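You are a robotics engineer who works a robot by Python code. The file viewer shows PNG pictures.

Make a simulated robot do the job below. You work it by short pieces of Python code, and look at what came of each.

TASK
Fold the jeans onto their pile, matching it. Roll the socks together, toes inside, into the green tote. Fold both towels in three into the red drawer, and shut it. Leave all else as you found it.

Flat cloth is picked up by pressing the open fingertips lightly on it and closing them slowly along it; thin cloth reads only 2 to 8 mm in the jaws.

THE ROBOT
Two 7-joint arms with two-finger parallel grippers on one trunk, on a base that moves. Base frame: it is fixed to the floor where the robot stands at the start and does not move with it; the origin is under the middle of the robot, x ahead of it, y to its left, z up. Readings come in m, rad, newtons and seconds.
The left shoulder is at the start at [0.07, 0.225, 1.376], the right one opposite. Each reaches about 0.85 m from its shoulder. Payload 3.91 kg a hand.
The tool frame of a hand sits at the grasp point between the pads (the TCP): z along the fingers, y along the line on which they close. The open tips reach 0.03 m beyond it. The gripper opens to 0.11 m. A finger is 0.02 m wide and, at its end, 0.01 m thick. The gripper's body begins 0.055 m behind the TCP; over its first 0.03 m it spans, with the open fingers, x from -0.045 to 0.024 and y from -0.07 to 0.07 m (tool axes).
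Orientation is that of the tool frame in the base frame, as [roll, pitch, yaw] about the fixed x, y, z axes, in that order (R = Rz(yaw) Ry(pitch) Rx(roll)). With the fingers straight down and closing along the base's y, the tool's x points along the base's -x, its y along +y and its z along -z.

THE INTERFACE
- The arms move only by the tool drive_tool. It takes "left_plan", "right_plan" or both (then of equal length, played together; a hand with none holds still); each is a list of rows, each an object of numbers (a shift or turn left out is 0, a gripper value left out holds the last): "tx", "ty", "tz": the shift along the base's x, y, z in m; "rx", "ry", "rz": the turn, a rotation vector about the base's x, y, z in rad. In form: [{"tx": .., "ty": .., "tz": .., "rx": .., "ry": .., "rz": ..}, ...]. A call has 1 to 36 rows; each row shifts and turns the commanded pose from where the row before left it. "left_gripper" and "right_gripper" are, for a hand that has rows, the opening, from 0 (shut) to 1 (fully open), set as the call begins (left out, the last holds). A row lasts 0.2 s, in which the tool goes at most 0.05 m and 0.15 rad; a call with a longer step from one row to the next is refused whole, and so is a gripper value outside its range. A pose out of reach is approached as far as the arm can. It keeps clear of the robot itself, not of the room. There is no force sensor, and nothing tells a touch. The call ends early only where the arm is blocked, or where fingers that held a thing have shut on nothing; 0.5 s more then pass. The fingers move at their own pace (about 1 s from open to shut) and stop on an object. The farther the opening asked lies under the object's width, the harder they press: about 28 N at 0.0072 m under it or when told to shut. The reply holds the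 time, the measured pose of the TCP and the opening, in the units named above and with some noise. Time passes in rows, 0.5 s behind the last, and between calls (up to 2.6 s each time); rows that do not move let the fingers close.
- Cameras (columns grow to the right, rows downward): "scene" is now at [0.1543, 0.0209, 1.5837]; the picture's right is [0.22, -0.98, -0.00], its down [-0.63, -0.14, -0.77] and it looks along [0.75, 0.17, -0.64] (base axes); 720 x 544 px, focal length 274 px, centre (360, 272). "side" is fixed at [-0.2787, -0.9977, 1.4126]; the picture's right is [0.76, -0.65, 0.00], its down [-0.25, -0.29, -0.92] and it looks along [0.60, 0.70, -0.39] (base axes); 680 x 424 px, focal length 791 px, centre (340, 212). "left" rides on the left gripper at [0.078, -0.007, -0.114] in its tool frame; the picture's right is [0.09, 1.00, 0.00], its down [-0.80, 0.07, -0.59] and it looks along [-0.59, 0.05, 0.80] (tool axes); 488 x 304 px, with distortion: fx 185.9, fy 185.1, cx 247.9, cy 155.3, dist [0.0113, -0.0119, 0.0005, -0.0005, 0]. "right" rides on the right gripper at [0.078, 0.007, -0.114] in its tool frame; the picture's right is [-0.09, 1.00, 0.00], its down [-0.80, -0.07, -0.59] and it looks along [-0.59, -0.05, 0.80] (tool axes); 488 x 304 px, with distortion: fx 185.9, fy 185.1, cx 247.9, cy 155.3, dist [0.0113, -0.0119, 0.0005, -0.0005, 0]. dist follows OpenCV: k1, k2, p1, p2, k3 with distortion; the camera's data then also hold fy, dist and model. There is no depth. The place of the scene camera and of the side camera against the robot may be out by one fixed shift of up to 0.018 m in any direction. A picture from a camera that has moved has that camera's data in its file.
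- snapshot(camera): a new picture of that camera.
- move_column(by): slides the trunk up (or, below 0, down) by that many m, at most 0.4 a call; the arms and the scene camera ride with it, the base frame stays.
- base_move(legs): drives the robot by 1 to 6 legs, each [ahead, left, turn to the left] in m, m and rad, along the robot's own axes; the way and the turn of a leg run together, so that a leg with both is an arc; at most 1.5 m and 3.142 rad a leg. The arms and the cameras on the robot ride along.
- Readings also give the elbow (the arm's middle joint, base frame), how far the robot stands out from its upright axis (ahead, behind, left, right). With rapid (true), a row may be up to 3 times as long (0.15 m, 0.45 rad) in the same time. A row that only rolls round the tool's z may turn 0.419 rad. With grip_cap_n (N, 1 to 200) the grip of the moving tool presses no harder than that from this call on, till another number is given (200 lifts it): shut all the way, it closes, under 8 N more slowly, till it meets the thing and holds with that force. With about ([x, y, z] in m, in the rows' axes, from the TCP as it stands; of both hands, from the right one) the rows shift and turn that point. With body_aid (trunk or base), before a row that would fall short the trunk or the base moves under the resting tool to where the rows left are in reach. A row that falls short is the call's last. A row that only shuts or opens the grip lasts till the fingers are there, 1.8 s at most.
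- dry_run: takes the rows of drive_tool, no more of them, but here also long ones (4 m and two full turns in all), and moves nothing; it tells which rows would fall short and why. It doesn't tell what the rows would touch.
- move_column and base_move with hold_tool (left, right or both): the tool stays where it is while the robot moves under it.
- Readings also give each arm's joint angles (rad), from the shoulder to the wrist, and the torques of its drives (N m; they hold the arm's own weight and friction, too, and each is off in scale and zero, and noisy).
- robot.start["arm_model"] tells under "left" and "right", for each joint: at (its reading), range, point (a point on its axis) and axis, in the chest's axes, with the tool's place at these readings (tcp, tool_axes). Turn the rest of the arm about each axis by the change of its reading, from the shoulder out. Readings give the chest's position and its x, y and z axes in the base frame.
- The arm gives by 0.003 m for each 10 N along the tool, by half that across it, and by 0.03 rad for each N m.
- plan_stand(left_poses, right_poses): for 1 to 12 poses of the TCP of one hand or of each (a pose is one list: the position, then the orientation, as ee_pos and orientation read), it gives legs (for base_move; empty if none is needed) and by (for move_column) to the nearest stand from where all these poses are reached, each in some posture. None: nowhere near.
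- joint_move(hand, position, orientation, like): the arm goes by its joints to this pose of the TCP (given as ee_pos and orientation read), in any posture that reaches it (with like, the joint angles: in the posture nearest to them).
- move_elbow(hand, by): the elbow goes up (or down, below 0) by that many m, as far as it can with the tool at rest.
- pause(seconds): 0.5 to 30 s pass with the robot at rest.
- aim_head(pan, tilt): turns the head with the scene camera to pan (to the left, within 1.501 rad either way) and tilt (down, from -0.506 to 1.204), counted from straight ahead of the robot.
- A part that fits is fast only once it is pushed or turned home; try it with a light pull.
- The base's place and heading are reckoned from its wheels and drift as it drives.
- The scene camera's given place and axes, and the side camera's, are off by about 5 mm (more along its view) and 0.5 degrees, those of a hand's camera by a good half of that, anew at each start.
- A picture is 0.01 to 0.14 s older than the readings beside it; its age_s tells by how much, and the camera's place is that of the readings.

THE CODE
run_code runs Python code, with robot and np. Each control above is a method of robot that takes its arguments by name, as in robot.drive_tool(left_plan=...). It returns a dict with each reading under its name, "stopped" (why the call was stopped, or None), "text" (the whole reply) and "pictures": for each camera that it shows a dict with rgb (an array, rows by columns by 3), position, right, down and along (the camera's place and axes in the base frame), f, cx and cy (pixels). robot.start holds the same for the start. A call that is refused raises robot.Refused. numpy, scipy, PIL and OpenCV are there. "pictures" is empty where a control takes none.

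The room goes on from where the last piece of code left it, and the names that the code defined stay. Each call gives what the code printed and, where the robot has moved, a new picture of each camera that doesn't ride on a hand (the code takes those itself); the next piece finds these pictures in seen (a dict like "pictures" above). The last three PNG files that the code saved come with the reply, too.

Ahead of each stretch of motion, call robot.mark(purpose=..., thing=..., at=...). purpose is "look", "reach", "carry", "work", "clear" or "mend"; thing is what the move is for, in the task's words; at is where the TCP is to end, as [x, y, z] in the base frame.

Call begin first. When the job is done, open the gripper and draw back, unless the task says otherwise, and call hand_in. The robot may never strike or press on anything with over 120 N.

Request:
begin()

```text
The code runs in /workdir/runs/start0.
t: 0.0
left_ee_pos: [0.4158, 0.153, 0.8954]
left_orientation: [-3.142, -0.002, 3.142]
left_opening: 0.11
left_joint angles: [-0.094, 0.035, -0.239, 1.756, 0.126, -1.656, 0.115]
left_joint torques: [7.12, -1.75, 0.12, 8.54, 0.08, 0.08, -0.08]
left_elbow: [0.061, 0.231, 1.076]
right_ee_pos: [0.399, -0.1931, 0.838]
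right_orientation: [3.14, -0.002, -3.14]
right_opening: 0.11
right_joint angles: [0.513, 0.679, -1.011, 1.508, -1.234, -0.726, 2.033]
right_joint torques: [13.05, 4.62, 4.85, 5.5, -0.17, 0.07, -0.07]
right_elbow: [0.199, -0.4, 1.169]
trunk travel left (down, up): [-0.871, 0.069]
robot x, y, heading: [-0.0005, 0.001, -0.002]
stands out: [0.48, 0.26, 0.28, 0.48]
chest position: [0.0042, -0.0009, 1.3762]
chest axes: [[1.0, 0.0, -0.0031], [0.0, 1.0, 0.0006], [0.0031, -0.0006, 1.0]]
head pan, tilt: [0.216, 0.693]
at 0 s; pictures: scene, side
```

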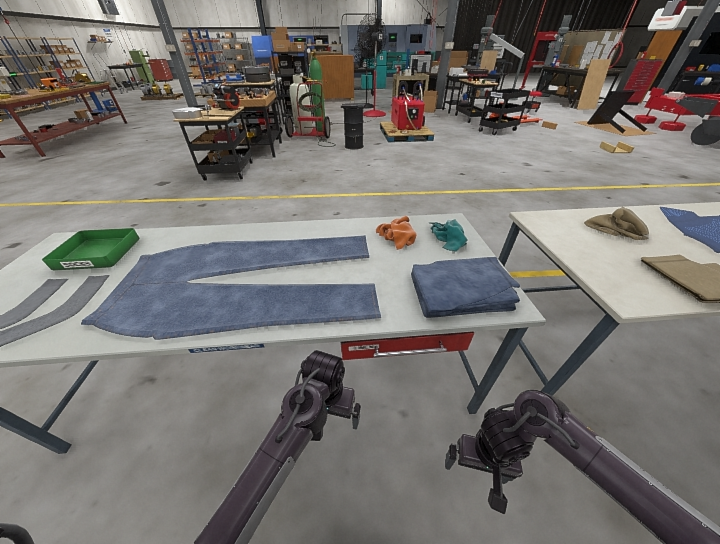

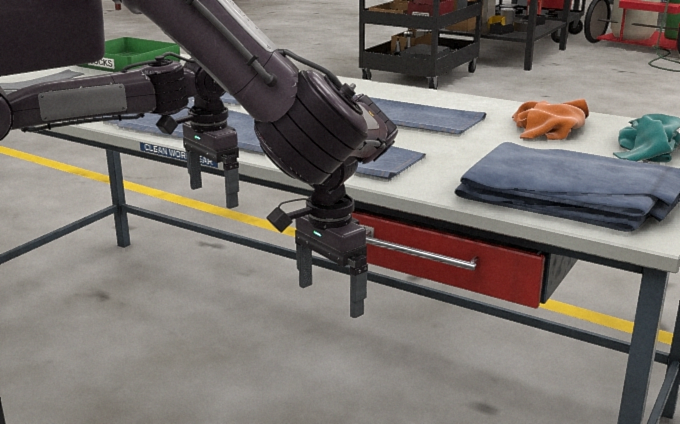

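```python
import json, os
from PIL import Image
print(os.getcwd())
s=robot.start
for k,v in s.items():
    if k not in('pictures','text'): print(k, v)
for k,p in s['pictures'].items():
    print(k,{a:(b if a!='rgb' else b.shape) for a,b in p.items()})
def up(p,box,sc,name):
    im=Image.fromarray(p['rgb']).crop(box); im=im.resize((im.width*sc,im.height*sc),Image.BICUBIC); im.save(name)
up(s['pictures']['scene'],(0,190,360,390),4,'a.png')
up(s['pictures']['scene'],(330,190,720,390),4,'b.png')
up(s['pictures']['side'],(0,0,680,424),2,'c.png')
print([m for m in dir(robot) if not m.startswith('_')])
```

```text
/workdir/runs/start0
stopped None
t 0.0
left_ee_pos [0.4158, 0.153, 0.8954]
left_orientation [-3.142, -0.002, 3.142]
left_opening 0.11
left_joint angles [-0.094, 0.035, -0.239, 1.756, 0.126, -1.656, 0.115]
left_joint torques [7.12, -1.75, 0.12, 8.54, 0.08, 0.08, -0.08]
left_elbow [0.061, 0.231, 1.076]
right_ee_pos [0.399, -0.1931, 0.838]
right_orientation [3.14, -0.002, -3.14]
right_opening 0.11
right_joint angles [0.513, 0.679, -1.011, 1.508, -1.234, -0.726, 2.033]
right_joint torques [13.05, 4.62, 4.85, 5.5, -0.17, 0.07, -0.07]
right_elbow [0.199, -0.4, 1.169]
trunk travel left (down, up) [-0.871, 0.069]
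robot x, y, heading [-0.0005, 0.001, -0.002]
stands out [0.48, 0.26, 0.28, 0.48]
chest position [0.0042, -0.0009, 1.3762]
chest axes [[1.0, 0.0, -0.0031], [0.0, 1.0, 0.0006], [0.0031, -0.0006, 1.0]]
head pan, tilt [0.216, 0.693]
arm_model {'left': {'at': [-0.09355, 0.03421, -0.23911, 1.75528, 0.12549, -1.65614, 0.11572], 'range': [[-1.15192, 2.96706], [-0.40143, 2.56563], [-2.56563, 2.56563], [0.03491, 2.51327], [-1.46608, 1.46608], [-2.00713, 2.00713], [-3.00197, 3.00197]], 'point': [[0.0658, 0.1559, 0.0003], [0.0658, 0.2259, 0.0003], [0.0577, 0.2289, -0.0893], [0.058, 0.2312, -0.3003], [0.3354, 0.1629, -0.295], [0.4096, 0.1543, -0.2883], [0.4098, 0.1542, -0.3433]], 'axis': [[0.0, -1.0, 0.0006], [0.9959, -0.0001, -0.0905], [0.0904, -0.0336, 0.9953], [-0.2389, -0.971, -0.0111], [-0.0885, 0.0104, 0.996], [-0.1161, -0.9932, 0.0], [-0.0038, 0.0005, 1.0]], 'slides': [False, False, False, False, False, False, False], 'tcp': [0.4103, 0.1542, -0.4783], 'tool_axes': [[-1.0, 0.0007, -0.0038], [0.0007, 1.0, -0.0005], [0.0038, -0.0005, -1.0]]}, 'right': {'at': [0.51243, 0.67911, -1.01089, 1.50814, -1.23412, -0.72676, 2.03296], 'range': [[-1.15192, 2.96706], [-0.40143, 2.56563], [-2.56563, 2.56563], [0.03491, 2.51327], [-1.46608, 1.46608], [-2.00713, 2.00713], [-3.00197, 3.00197]], 'point': [[0.0658, -0.1541, 0.0005], [0.0658, -0.2241, 0.0005], [0.1003, -0.2807, -0.0604], [0.1954, -0.3995, -0.2065], [0.415, -0.2365, -0.2892], [0.393, -0.192, -0.3453], [0.3932, -0.192, -0.4003]], 'axis': [[0.0, -1.0, 0.0006], [-0.87, -0.0003, -0.493], [0.3836, -0.6285, -0.6766], [0.5728, -0.4128, 0.7082], [0.3376, -0.6685, -0.6627], [0.8943, 0.4475, 0.004], [0.0047, -0.0004, -1.0]], 'slides': [False, False, False, False, False, False, False], 'tcp': [0.3939, -0.1921, -0.5353], 'tool_axes': [[-1.0, -0.0019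, -0.0047], [-0.0019, 1.0, -0.0004], [0.0047, -0.0004, -1.0]]}}
scene {'position': array([0.1543, 0.0209, 1.5837]), 'right': array([ 0.2151, -0.9766, -0.0013]), 'down': array([-0.6258, -0.1368, -0.7679]), 'along': array([ 0.7497,  0.166 , -0.6406]), 'f': 274.0, 'cx': 360.0, 'cy': 272.0, 'age_s': 0.034, 'rgb': (544, 720, 3)}
right {'position': array([ 0.3215, -0.1861,  0.9527]), 'right': array([0.0874, 0.9962, 0.0015]), 'down': array([ 0.8024, -0.0713,  0.5925]), 'along': array([ 0.5903, -0.0506, -0.8056]), 'f': 185.9, 'cx': 247.9, 'cy': 155.3, 'fy': 185.1, 'dist': array([ 0.0113, -0.0119,  0.0005, -0.0005,  0.    ]), 'model': 'radial', 'age_s': 0.034, 'rgb': (304, 488, 3)}
left {'position': array([0.3378, 0.1456, 1.0093]), 'right': array([-0.086 ,  0.9963,  0.0019]), 'down': array([0.8031, 0.0682, 0.592 ]), 'along': array([ 0.5897,  0.0524, -0.8059]), 'f': 185.9, 'cx': 247.9, 'cy': 155.3, 'fy': 185.1, 'dist': array([ 0.0113, -0.0119,  0.0005, -0.0005,  0.    ]), 'model': 'radial', 'age_s': 0.018, 'rgb': (304, 488, 3)}
side {'position': array([-0.2787, -0.9977,  1.4126]), 'right': array([ 0.7581, -0.6521,  0.    ]), 'down': array([-0.2535, -0.2947, -0.9214]), 'along': array([ 0.6009,  0.6985, -0.3887]), 'f': 791.2, 'cx': 340.0, 'cy': 212.0, 'age_s': 0.07, 'rgb': (424, 680, 3)}
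['Refused', 'start']
at 0 s; pictures: a.png, b.png, c.png
```

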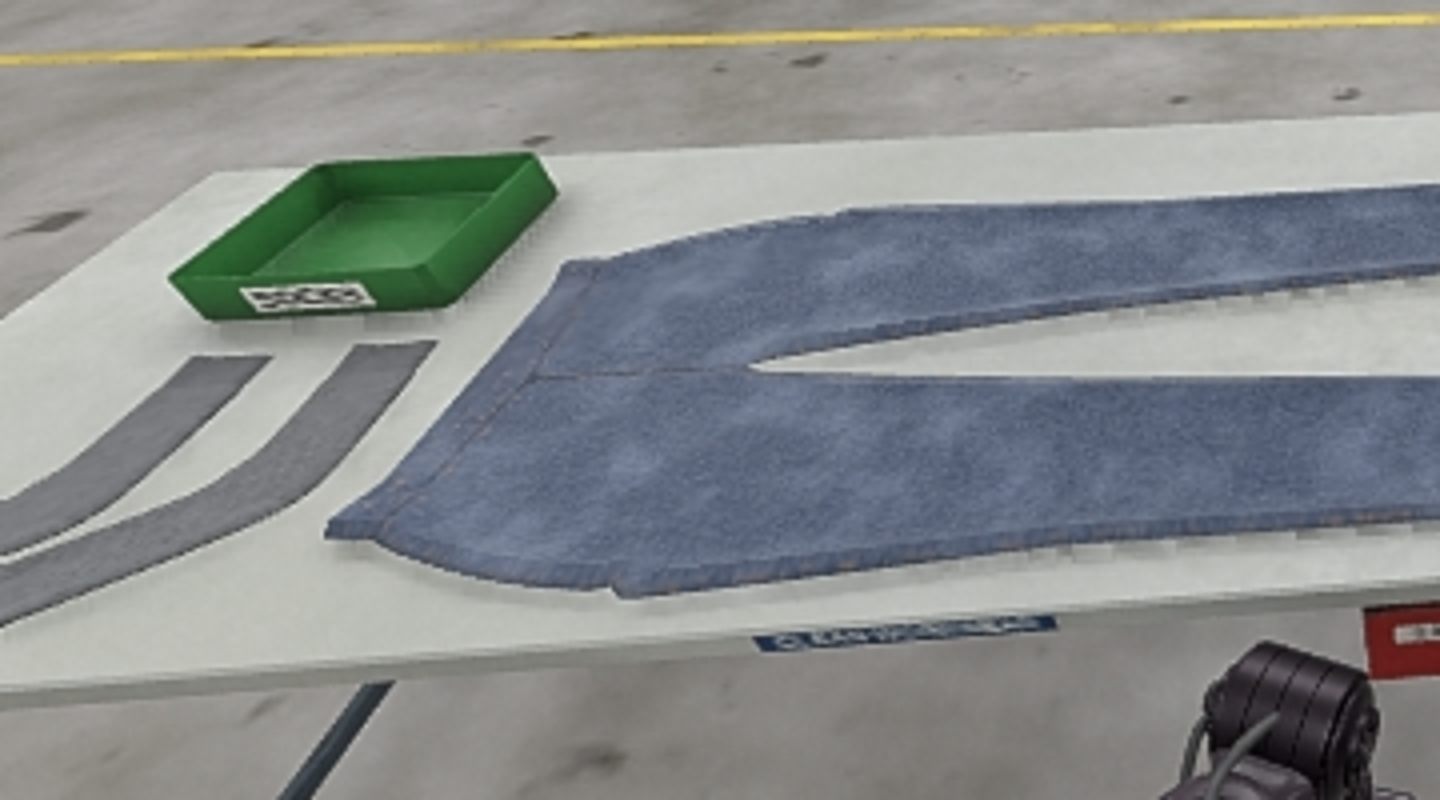

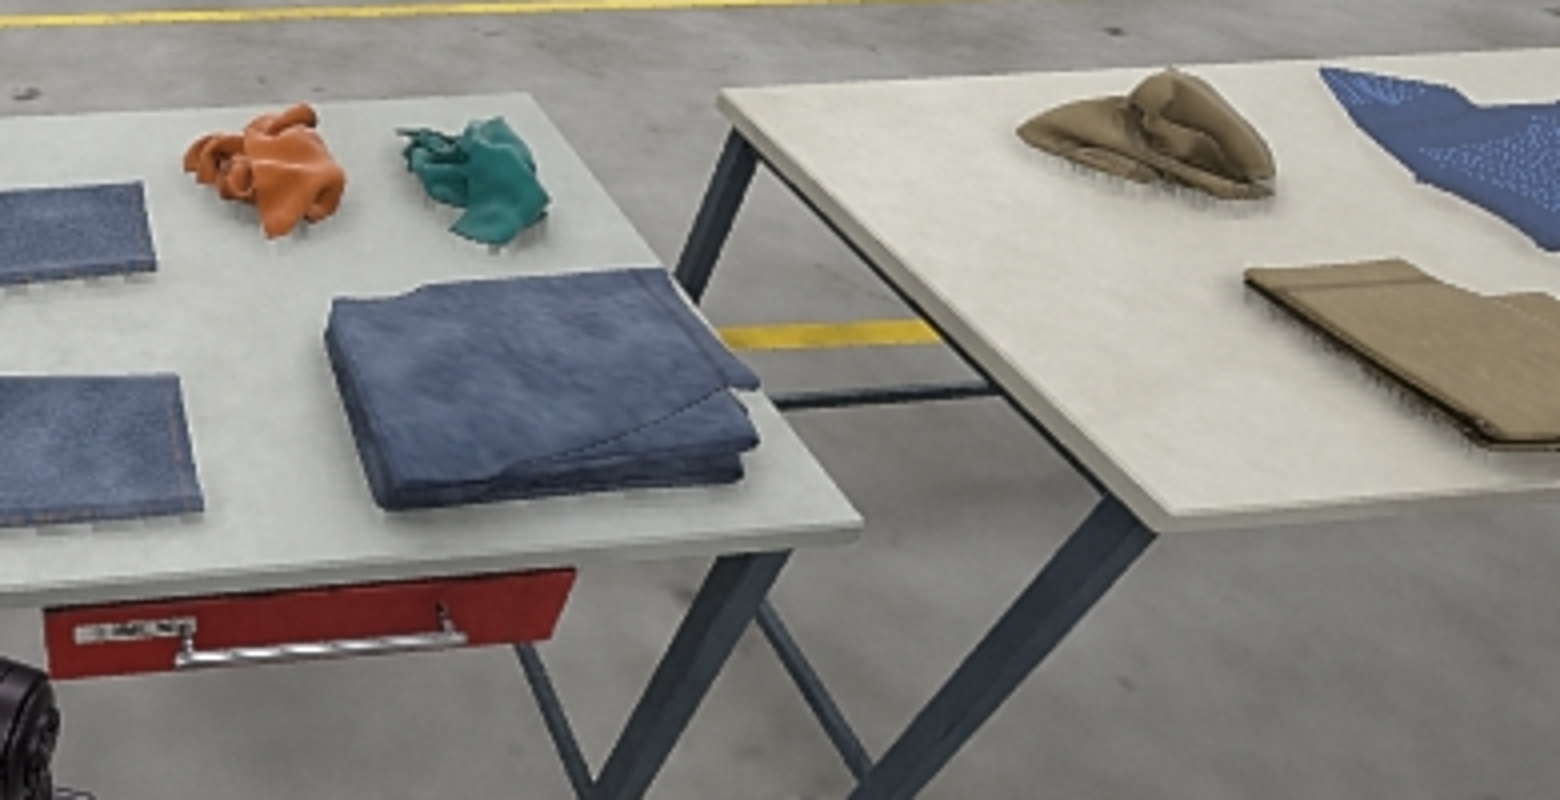

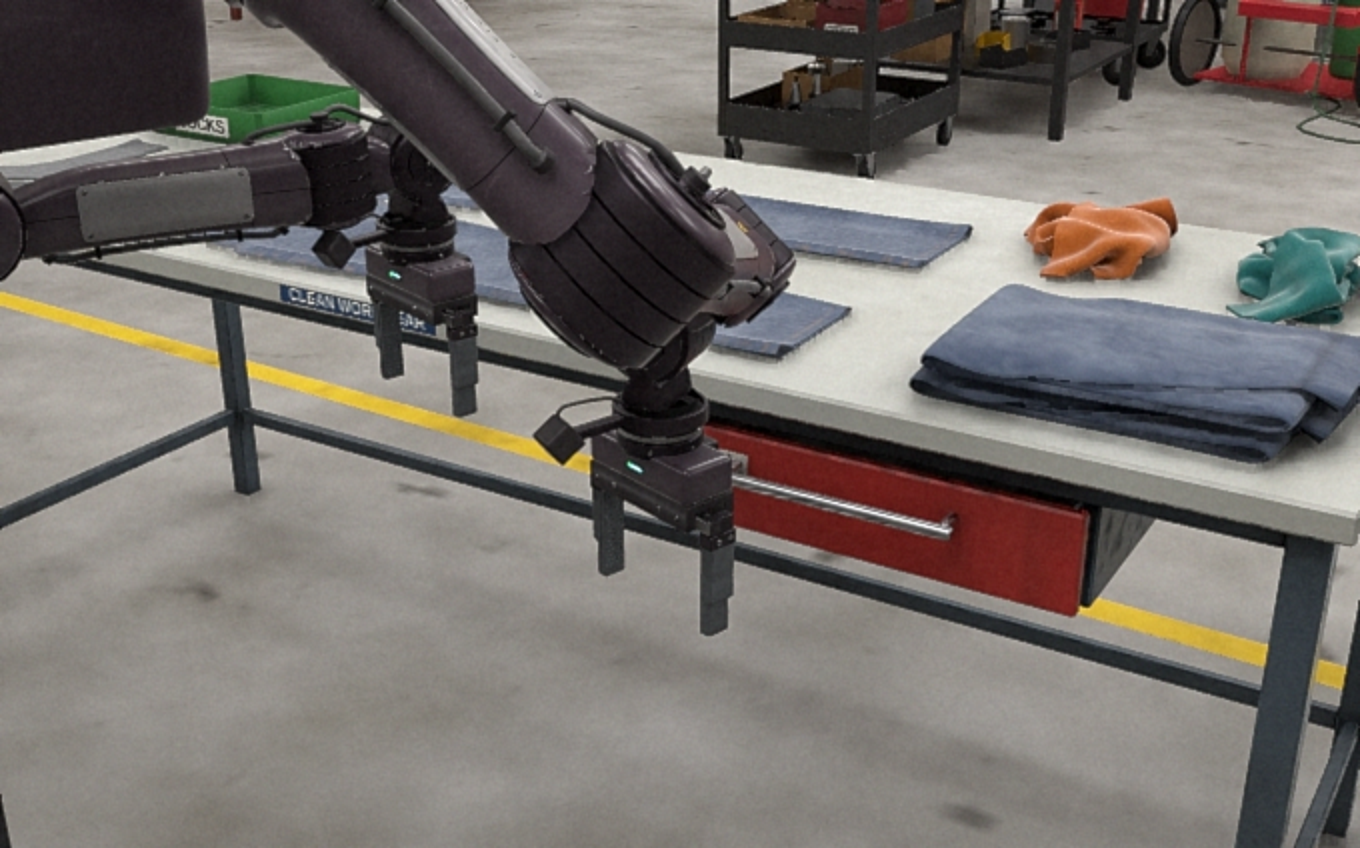

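```python
import cv2
from scipy.spatial.transform import Rotation as Rot
np.set_printoptions(precision=4,suppress=True,linewidth=160)
def ray(p,u,v):
    if 'dist' in p and p['dist'] is not None:
        K=np.array([[p['f'],0,p['cx']],[0,p['fy'],p['cy']],[0,0,1.]])
        x,y=cv2.undistortPoints(np.array([[[u,v]]],float),K,np.array(p['dist'],float))[0,0]
    else: x,y=(u-p['cx'])/p['f'],(v-p['cy'])/p['f']
    d=np.array(p['along'])+x*np.array(p['right'])+y*np.array(p['down']); return np.array(p['position']),d/np.linalg.norm(d)
def onz(p,u,v,z):
    o,d=ray(p,u,v); return o+d*(z-o[2])/d[2]
def tri(*obs):
    A=np.zeros((3,3));b=np.zeros(3);R=[]
    for p,u,v in obs:
        o,d=ray(p,u,v);M=np.eye(3)-np.outer(d,d);A+=M;b+=M@o;R.append((o,M))
    x=np.linalg.solve(A,b);return x,[round(float(np.linalg.norm(M@(x-o))),4) for o,M in R]
def proj(p,P):
    P=np.asarray(P,float);D=P-np.array(p['position'])
    z=D@np.array(p['along']);x=D@np.array(p['right'])/z;y=D@np.array(p['down'])/z
    if 'dist' in p and p['dist'] is not None:
        k1,k2,p1,p2,k3=p['dist'];r2=x*x+y*y;g=1+k1*r2+k2*r2*r2
        bad=r2>3.5
        x,y=x*g+2*p1*x*y+p2*(r2+2*x*x),y*g+p1*(r2+2*y*y)+2*p2*x*y
        u=x*p['f']+p['cx'];v=y*p['fy']+p['cy']
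        u=np.where(bad|(z<=0),-1e4,u)
    else:
        u=x*p['f']+p['cx'];v=y*p['f']+p['cy'];u=np.where(z<=0,-1e4,u)
    return np.stack([u,v],-1)
S0=s['pictures']['scene'];D0=s['pictures']['side']
for n,a,b in [('nearhem n',(381,317.5),(390,179)),('nearhem f',(374.5,284),(425,154)),('farhem n',(369.5,257.5),(461,133.5)),('farhem f',(366,236),(485.5,113)),('dr tr',(474,332.3),(543.5,255)),('dr br',(467.5,349.7),(538.5,307)),('tab',(545.5,320),(678,256)),('handle r',(445.5,349.5),(475,265)),('pile fl',(413.5,265),(505,142.5))]:
    print(n,*tri((S0,*a),(D0,*b)))
def up(p,box,sc,name):
    im=Image.fromarray(p['rgb']).crop(box); im=im.resize((int(im.width*sc),int(im.height*sc)),Image.BICUBIC); im.save(name)
up(s['pictures']['left'],(0,0,488,304),3,'a.png')
up(s['pictures']['right'],(0,0,488,304),3,'b.png')
```

```text
nearhem n [0.79   0.0869 0.8455] [0.0006, 0.0006]
nearhem f [0.9486 0.1389 0.8518] [0.0016, 0.0016]
farhem n [1.1244 0.1912 0.849 ] [0.0016, 0.0016]
farhem f [1.2709 0.2378 0.8636] [0.0002, 0.0002]
dr tr [ 0.8562 -0.2498  0.7747] [0.0012, 0.0012]
dr br [ 0.8554 -0.2525  0.6675] [0.0006, 0.0006]
tab [ 0.9037 -0.4743  0.8423] [0.0009, 0.0009]
handle r [ 0.7821 -0.1533  0.7423] [0.0004, 0.0004]
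pile fl [ 1.0473 -0.0015  0.8932] [0.0031, 0.0031]
at 0 s; pictures: a.png, b.png
```

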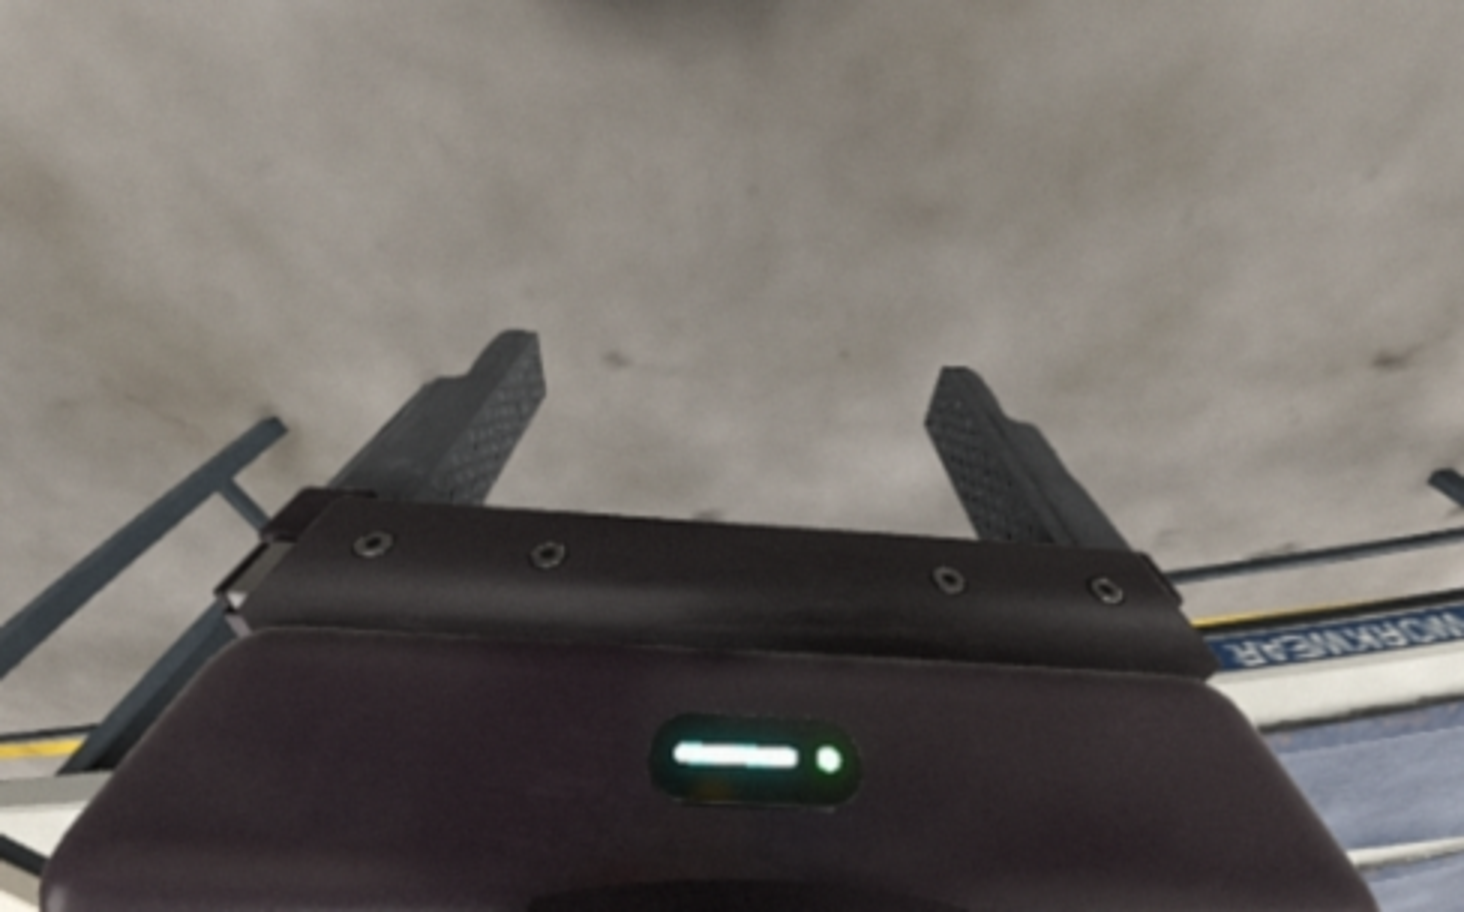

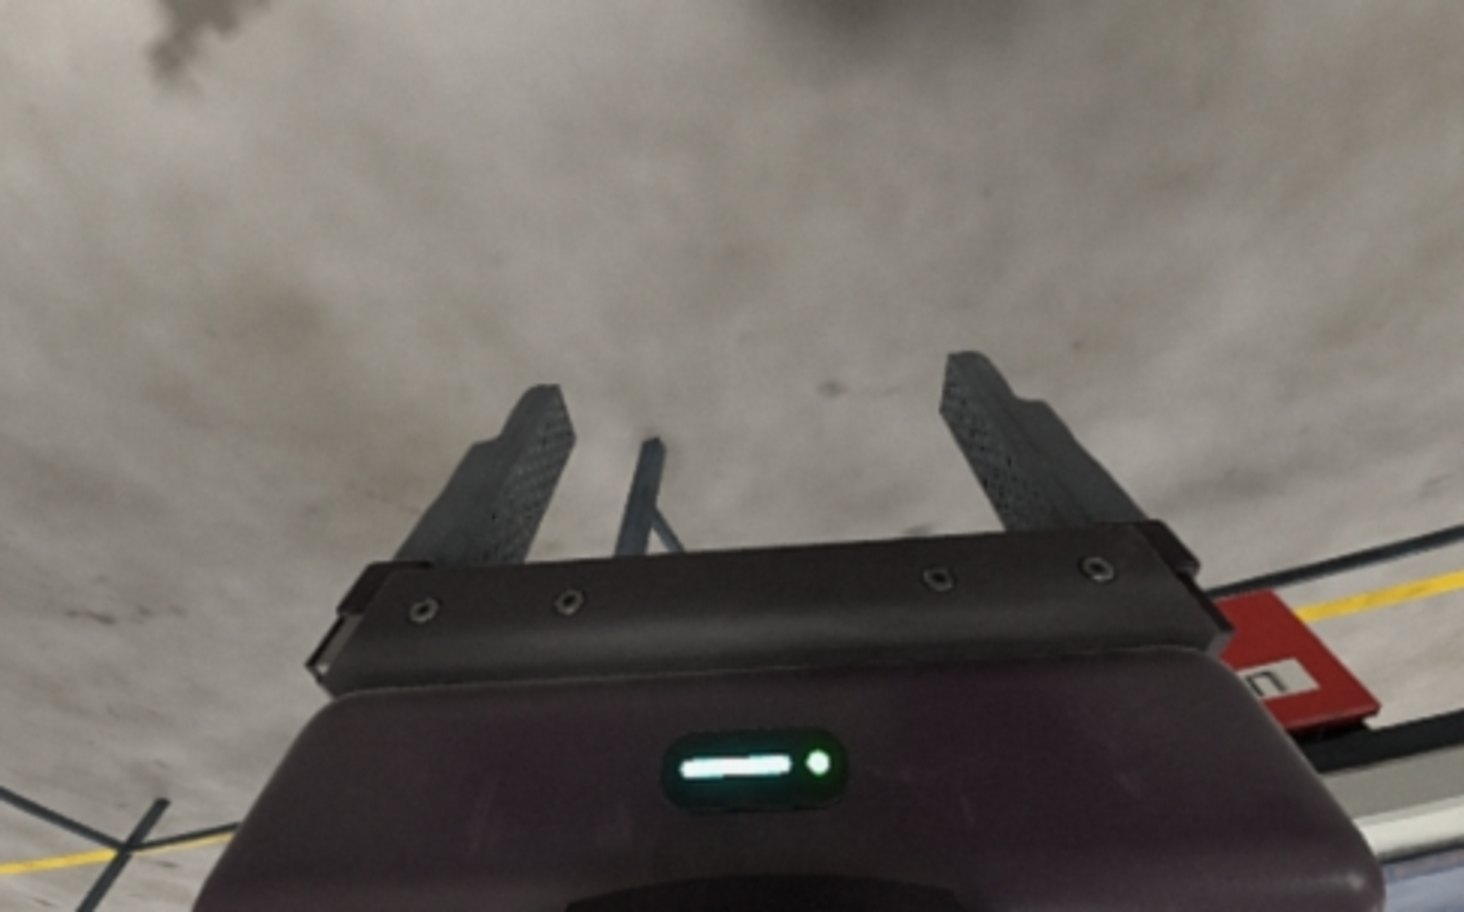

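```python
ZT=0.842
a=onz(S0,545.5,320,ZT);b=onz(S0,0,362.3,ZT);c=onz(S0,462,213.3,ZT);d=onz(S0,53.5,233,ZT)
print(a,b,c,d)
print(np.arctan2(*(b-a)[[1,0]])-np.pi/2, np.arctan2(*(d-c)[[1,0]])-np.pi/2,np.arctan2(*(c-a)[[1,0]]))
TH=np.arctan2(*(b-a)[[1,0]])-np.pi/2
# table frame: same origin as base, rotated by TH
def Rz(t): return np.array([[np.cos(t),-np.sin(t),0],[np.sin(t),np.cos(t),0],[0,0,1.]])
def W(P): return np.asarray(P,float)@Rz(TH).T
def T(P): return np.asarray(P,float)@Rz(TH)
print(T([a,b,c,d]))
def top(p,xr,yr,z,name,ppm=700,grid=0.1,marks=(),ret=False):
    xs=np.arange(xr[1],xr[0],-1/ppm);ys=np.arange(yr[1],yr[0],-1/ppm)
    X,Y=np.meshgrid(xs,ys,indexing='ij');P=W(np.stack([X,Y,np.full_like(X,z)],-1))
    uv=proj(p,P).astype(np.float32)
    im=cv2.remap(np.ascontiguousarray(p['rgb']),uv[...,0],uv[...,1],cv2.INTER_CUBIC)
    if ret: return im,X,Y
    ov=im.copy()
    for x in np.arange(np.ceil(xr[0]/grid)*grid,xr[1],grid):
        r=int(round((xr[1]-x)*ppm));cv2.line(ov,(0,r),(im.shape[1],r),(255,255,0),1)
    for y in np.arange(np.ceil(yr[0]/grid)*grid,yr[1],grid):
        r=int(round((yr[1]-y)*ppm));cv2.line(ov,(r,0),(r,im.shape[0]),(255,255,0),1)
    im=cv2.addWeighted(im,0.72,ov,0.28,0)
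    for x in np.arange(np.ceil(xr[0]/grid)*grid,xr[1],grid):
        r=int(round((xr[1]-x)*ppm));cv2.putText(im,'%.2f'%x,(2,r-2),0,0.45,(255,0,0),1,cv2.LINE_AA)
    for y in np.arange(np.ceil(yr[0]/grid)*grid,yr[1],grid):
        r=int(round((yr[1]-y)*ppm));cv2.putText(im,'%.2f'%y,(r+2,12),0,0.45,(255,0,0),1,cv2.LINE_AA)
    for m in marks:
        cv2.circle(im,(int((yr[1]-m[1])*ppm),int((xr[1]-m[0])*ppm)),4,(255,0,255),1)
    Image.fromarray(im).save(name)
top(S0,(0.6,1.6),(-0.85,1.45),ZT,'a.png')
top(D0,(0.6,1.6),(-0.85,1.45),ZT,'b.png')
```

```text
[ 0.9053 -0.4753  0.842 ] [0.3712 1.1884 0.842 ] [ 1.6543 -0.2409  0.842 ] [0.9916 1.8098 0.842 ]
0.31061759452890403 0.3125693261736049 0.3031932554907101
[[ 0.7167 -0.7292  0.842 ]
 [ 0.7167  1.0181  0.842 ]
 [ 1.5015 -0.7351  0.842 ]
 [ 1.4973  1.4201  0.842 ]]
at 0 s; pictures: a.png, b.png
```

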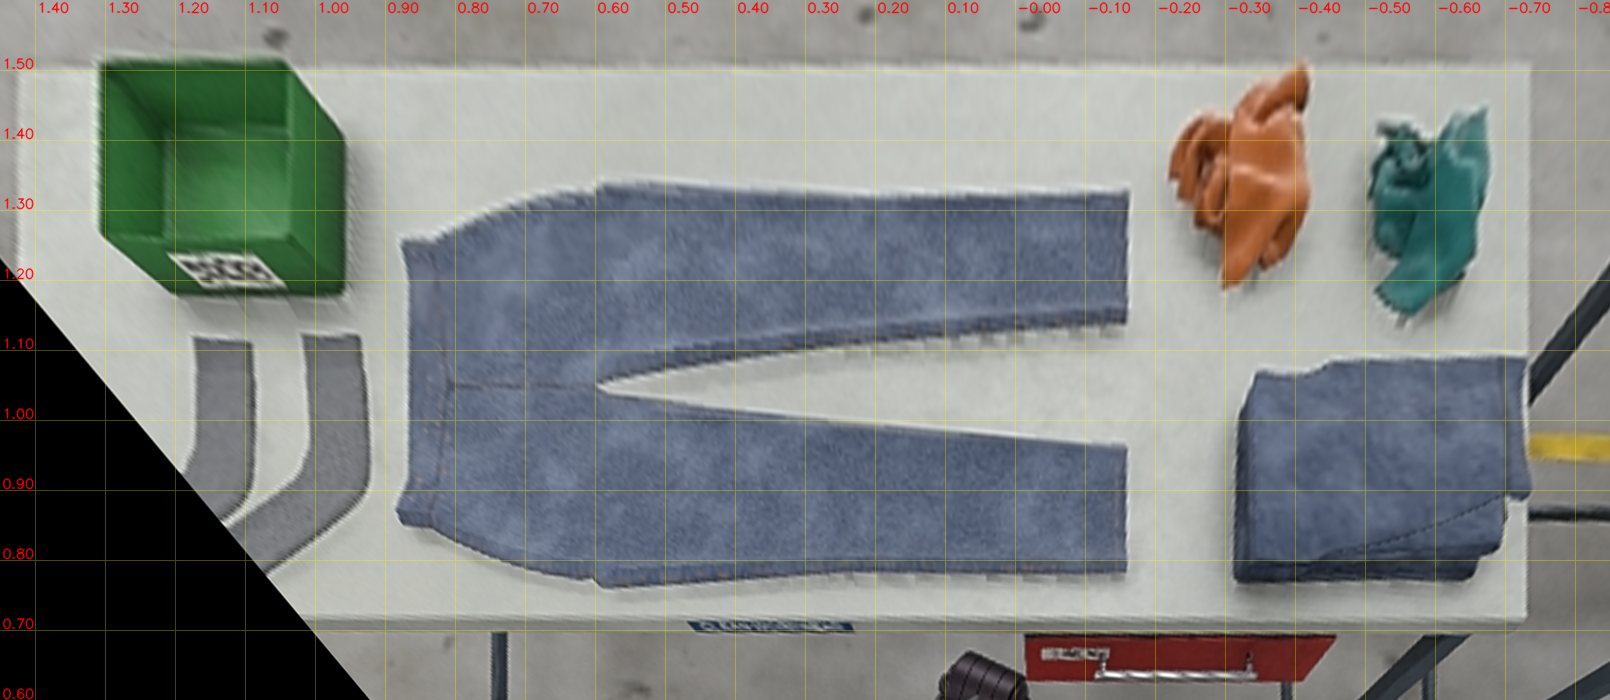

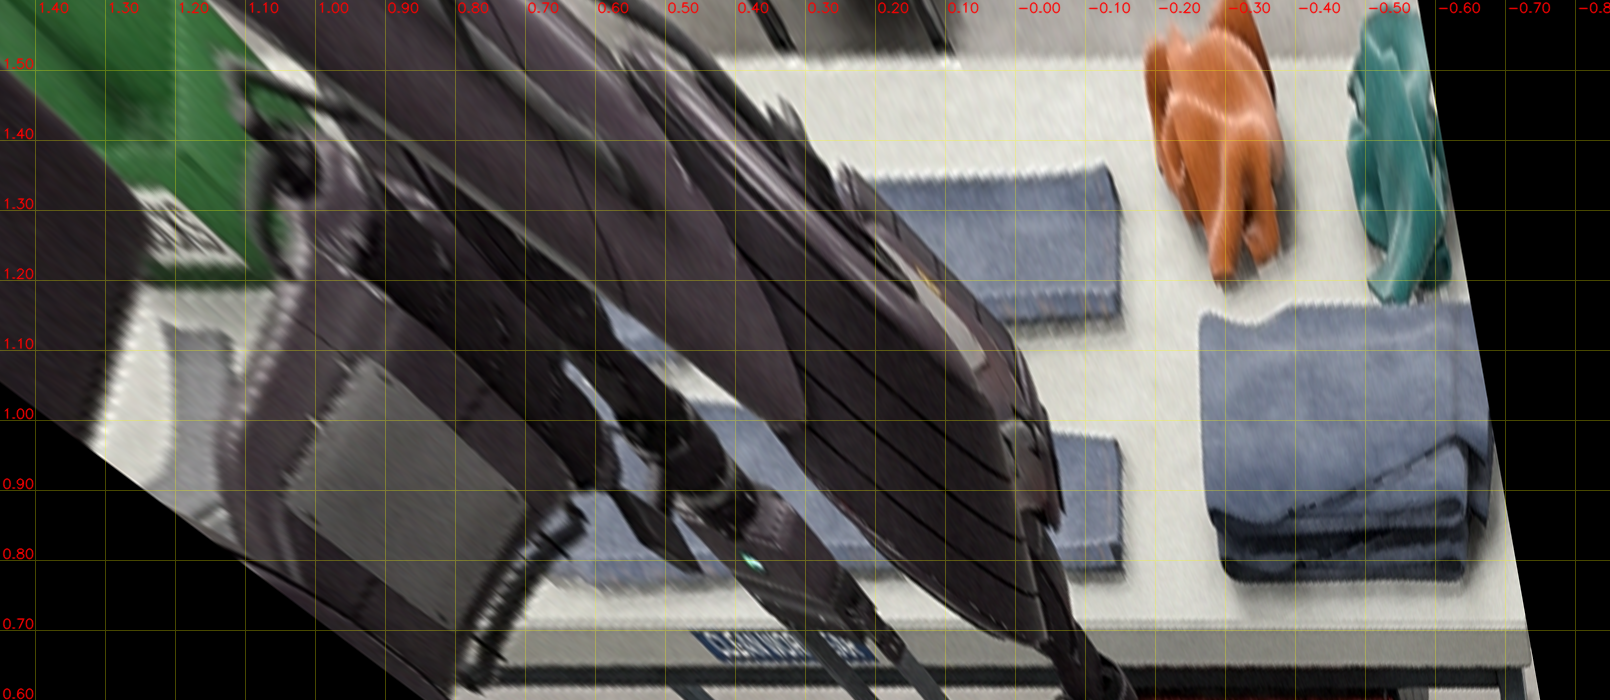

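```python
def snap(c,n=1):
    ps=[]
    for i in range(n):
        r=robot.snapshot(camera=c)
        p=r['pictures'][c] if 'pictures' in r else r
        ps.append(p)
    p=dict(ps[-1])
    if n>1: p['rgb']=np.mean([q['rgb'].astype(float) for q in ps],0).round().astype(np.uint8)
    return p
r=robot.snapshot(camera='side'); print(r.keys(), r.get('text'))
D1=snap('side',6);S1=snap('scene',6)
def upg(p,box,sc,name,gam=1.0):
    a=(255*(p['rgb']/255.)**gam).astype(np.uint8)
    im=Image.fromarray(a).crop(box); im=im.resize((int(im.width*sc),int(im.height*sc)),Image.LANCZOS); im.save(name)
upg(D1,(440,120,680,250),6,'a.png',0.6)
upg(S1,(400,245,540,330),10,'b.png',0.6)
upg(D1,(490,80,680,175),8,'c.png',0.8)
```

```text
dict_keys(['stopped', 'text', 'taken', 'pictures']) taken
at 0 s; pictures: a.png, b.png, c.png
```

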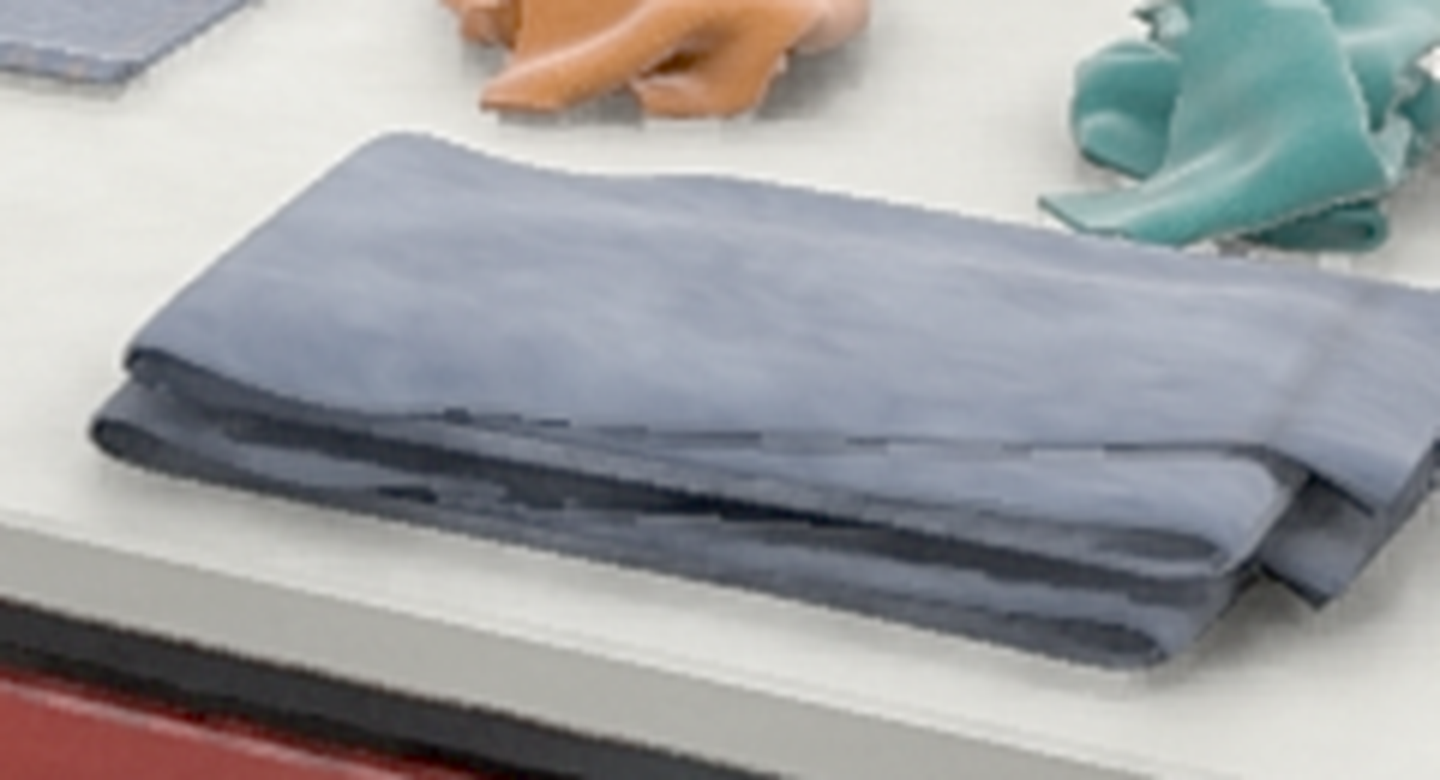

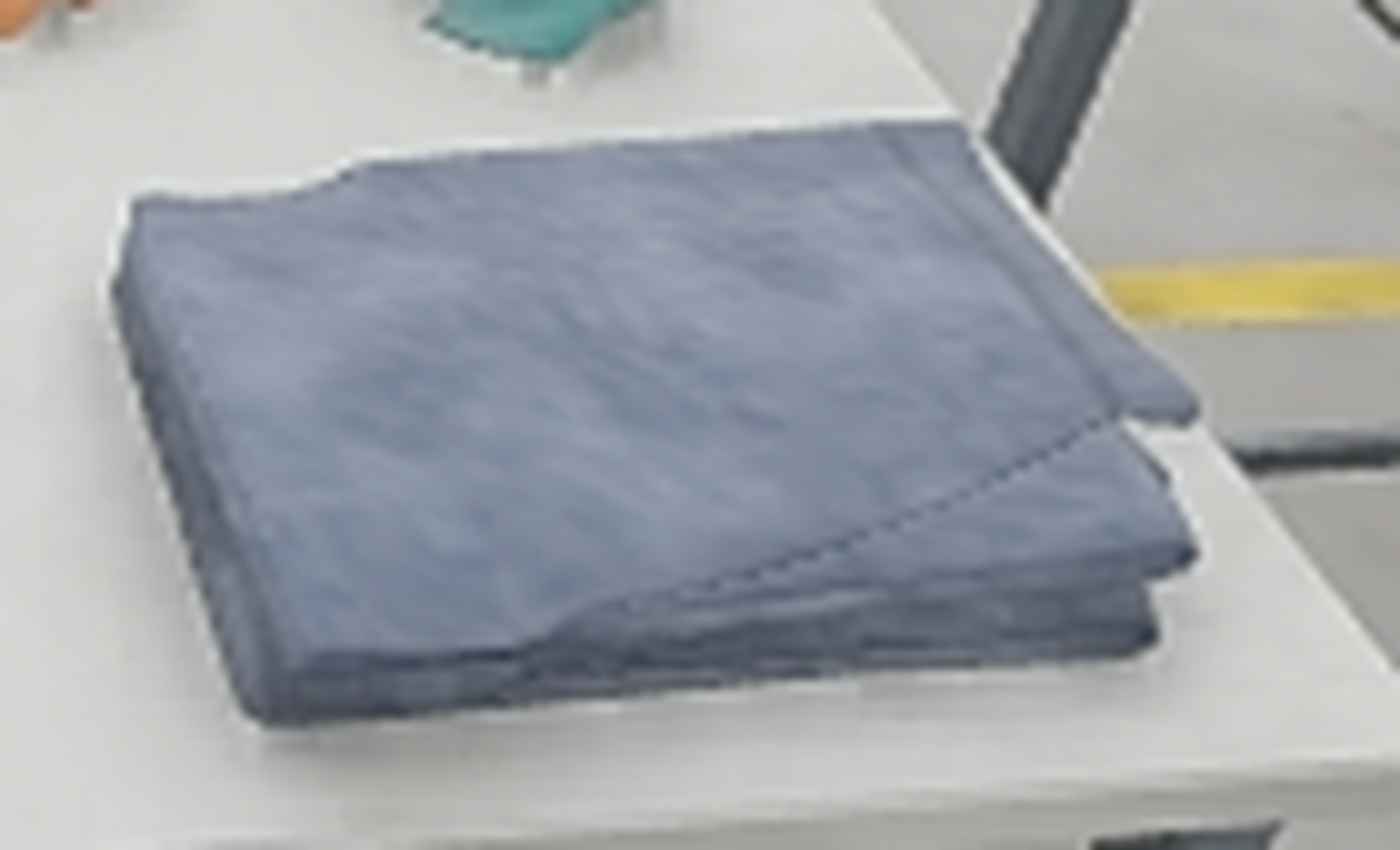

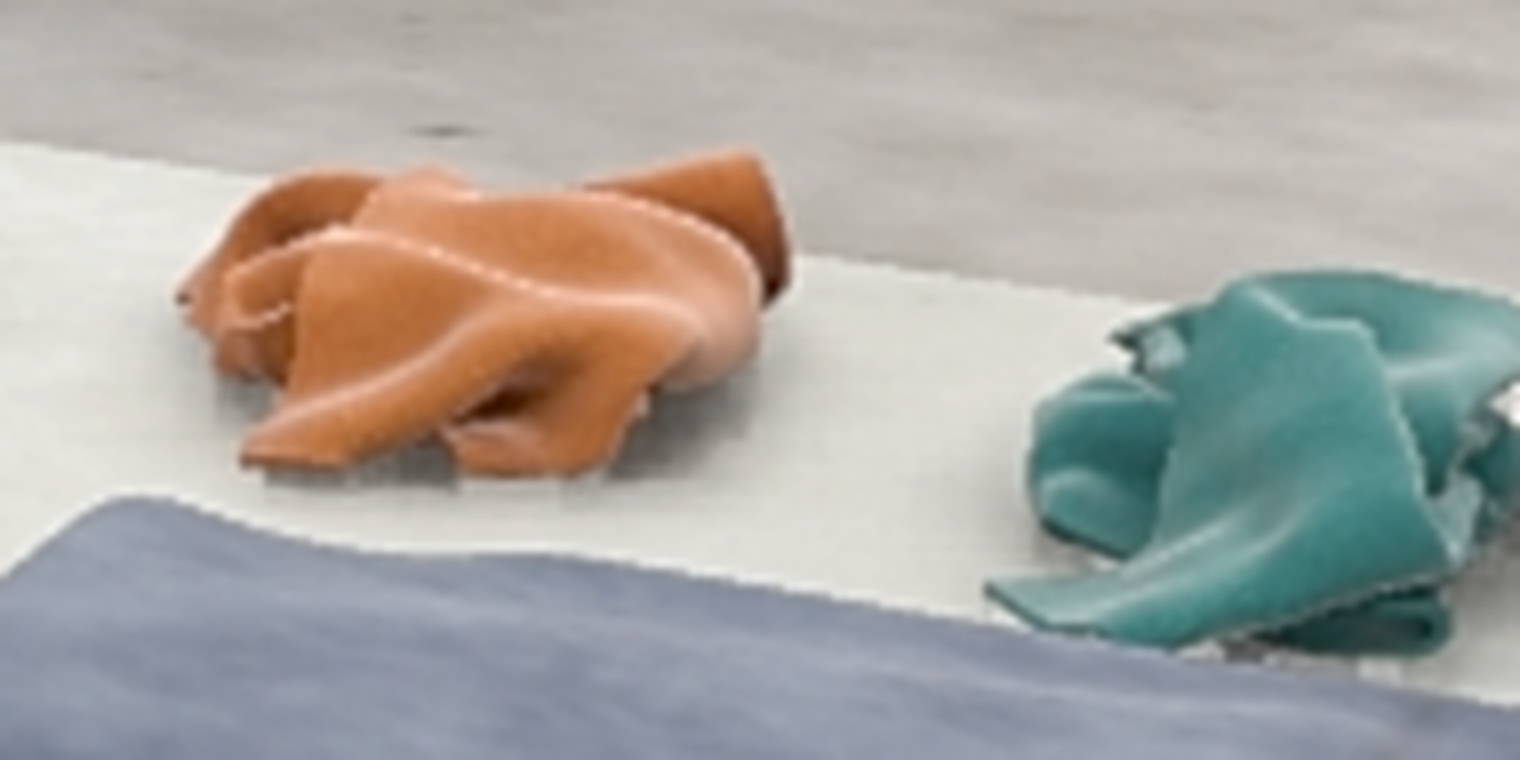

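```python
from scipy.optimize import least_squares
AM=s['arm_model']
def rodr(a,t):
    a=np.asarray(a,float);a=a/np.linalg.norm(a);K=np.array([[0,-a[2],a[1]],[a[2],0,-a[0]],[-a[1],a[0],0]])
    return np.eye(3)+np.sin(t)*K+(1-np.cos(t))*K@K
def fk(h,q,full=False):
    m=AM[h];R=np.eye(3);t=np.zeros(3);pts=[];axs=[]
    for i in range(7):
        p=np.array(m['point'][i]);a=np.array(m['axis'][i])
        pts.append(R@p+t);axs.append(R@a)
        Ri=rodr(a,q[i]-m['at'][i]);ti=p-Ri@p
        t=R@ti+t;R=R@Ri
    P=R@np.array(m['tcp'])+t;Rt=R@np.array(m['tool_axes']).T
    return (P,Rt,np.array(pts),np.array(axs)) if full else (P,Rt)
for h in('left','right'):
    P,R,pts,axs=fk(h,np.zeros(7),True);print(h,P,'\n',R,'\n',pts,'\n',axs)
def ik(h,P,R,q0,iters=80,margin=0.03,qpref=None):
    rg=np.array(AM[h]['range']);lo=rg[:,0]+margin;hi=rg[:,1]-margin
    q=np.clip(np.array(q0,float),lo,hi)
    for k in range(iters):
        p,r,pts,axs=fk(h,q,True)
        e=np.r_[P-p,0.3*Rot.from_matrix(R@r.T).as_rotvec()]
        if np.linalg.norm(e)<2e-4:break
        J=np.vstack([np.cross(axs,p-pts).T,0.3*axs.T])
        free=np.ones(7,bool)
        for _ in range(3):
            Jf=J*free;dq=Jf.T@np.linalg.solve(Jf@Jf.T+4e-4*np.eye(6),e)
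            blk=((q<=lo+1e-6)&(dq<0))|((q>=hi-1e-6)&(dq>0))
            if not blk.any():break
            free&=~blk
        n=np.abs(dq).max()
        if n>0.3:dq*=0.3/n
        q=np.clip(q+dq,lo,hi)
    return q,np.linalg.norm(e)
print(robot.plan_stand(left_poses=[list(W([1.30,0.7,0.872]))+[np.pi,0,np.pi+TH]],right_poses=[list(W([1.30,0.0,0.872]))+[np.pi,0,np.pi+TH]]))
```

```text
left [ 0.0683  0.2254 -0.8498] 
 [[-1.      0.0001  0.0029]
 [ 0.0001  1.     -0.0008]
 [-0.0029 -0.0008 -1.    ]] 
 [[ 0.0658  0.1559  0.0003]
 [ 0.0658  0.2259  0.0003]
 [ 0.0661  0.2258 -0.0897]
 [ 0.0867  0.2257 -0.2997]
 [ 0.0676  0.2255 -0.5848]
 [ 0.0678  0.2255 -0.6598]
 [ 0.068   0.2254 -0.7148]] 
 [[ 0.     -1.      0.0006]
 [ 1.     -0.      0.0029]
 [-0.003   0.0006  1.    ]
 [-0.     -1.      0.0006]
 [ 1.     -0.      0.003 ]
 [-0.0001 -1.      0.0007]
 [-0.0029  0.0008  1.    ]]
right [ 0.0686 -0.2246 -0.8494] 
 [[-1.     -0.0001  0.0031]
 [-0.0001  1.     -0.0006]
 [-0.0031 -0.0006 -1.    ]] 
 [[ 0.0658 -0.1541  0.0005]
 [ 0.0658 -0.2241  0.0005]
 [ 0.066  -0.2242 -0.0895]
 [ 0.0867 -0.2244 -0.2994]
 [ 0.0677 -0.2245 -0.5845]
 [ 0.0679 -0.2245 -0.6594]
 [ 0.0681 -0.2245 -0.7144]] 
 [[ 0.     -1.      0.0006]
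 [-1.     -0.     -0.0031]
 [ 0.0031 -0.0006 -1.    ]
 [ 0.0001 -1.      0.0006]
 [-1.     -0.0001 -0.0032]
 [-0.     -1.      0.0006]
 [ 0.0031 -0.0006 -1.    ]]
{'stopped': None, 'text': 'legs: [[0.6, 0.525, 0.0], [0.0, 0.0, 0.262]]\nby: -0.2', 'legs': [[0.6, 0.525, 0.0], [0.0, 0.0, 0.262]], 'by': -0.2, 'pictures': {}}
at 0 s; pictures: scene, side
```

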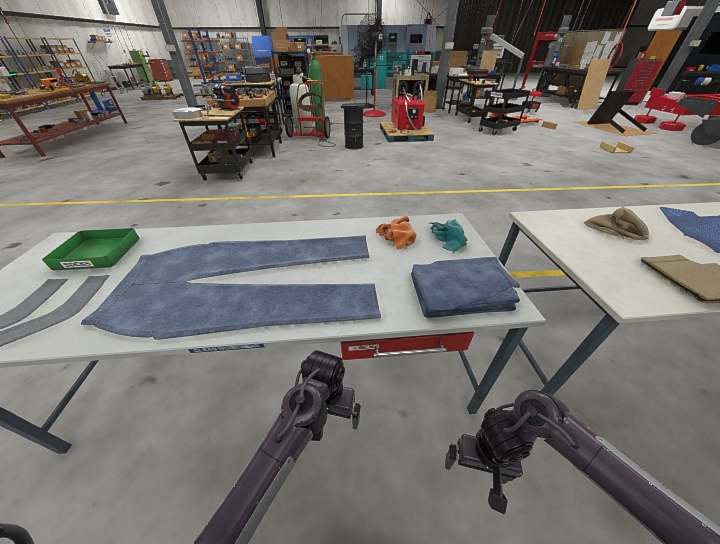

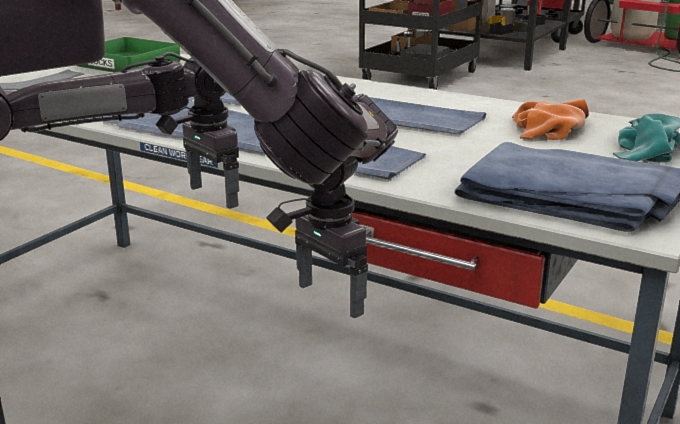

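```python
def ony(p,u,v,y):
    o,d=ray(p,u,v); return o+d*(y-o[1])/d[1]
for y in(-0.15,-0.1,-0.05,0): print(y,ony(D0,103,55,y),ony(D0,0,75,y),ony(D0,2,400,y))
robot.mark(purpose='look',thing='jeans',at=[0.4158,0.153,0.8954])
r=robot.aim_head(pan=0.0,tilt=1.05);print(r['text'])
```

```text
-0.15 [ 0.0988 -0.15    1.2294] [-0.0161 -0.15    1.224 ] [-0.0761 -0.15    0.8447]
-0.1 [ 0.1211 -0.1     1.2185] [-0.0006 -0.1     1.2128] [-0.0641 -0.1     0.8112]
-0.05 [ 0.1434 -0.05    1.2077] [ 0.0149 -0.05    1.2017] [-0.0522 -0.05    0.7777]
0 [0.1656 0.     1.1969] [0.0304 0.     1.1906] [-0.0402  0.      0.7442]
t: 1.2
left_ee_pos: [0.4156, 0.1532, 0.8958]
left_orientation: [3.14, -0.003, 3.142]
left_opening: 0.11
left_joint angles: [-0.094, 0.035, -0.239, 1.756, 0.126, -1.658, 0.115]
left_joint torques: [7.1, -1.9, 0.17, 8.44, 0.07, 0.1, -0.09]
left_elbow: [0.061, 0.231, 1.076]
right_ee_pos: [0.3988, -0.1928, 0.8382]
right_orientation: [3.14, -0.002, -3.14]
right_opening: 0.11
right_joint angles: [0.513, 0.679, -1.011, 1.508, -1.236, -0.726, 2.035]
right_joint torques: [13.05, 4.75, 4.96, 5.29, -0.17, 0.09, -0.08]
right_elbow: [0.199, -0.4, 1.169]
trunk travel left (down, up): [-0.871, 0.069]
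robot x, y, heading: [-0.0005, 0.001, -0.002]
stands out: [0.48, 0.26, 0.29, 0.48]
chest position: [0.0042, -0.0009, 1.3762]
chest axes: [[1.0, 0.0, -0.0031], [0.0, 1.0, 0.0006], [0.0031, -0.0006, 1.0]]
head pan, tilt: [-0.002, 1.051]
at 1 s; pictures: scene, side
```

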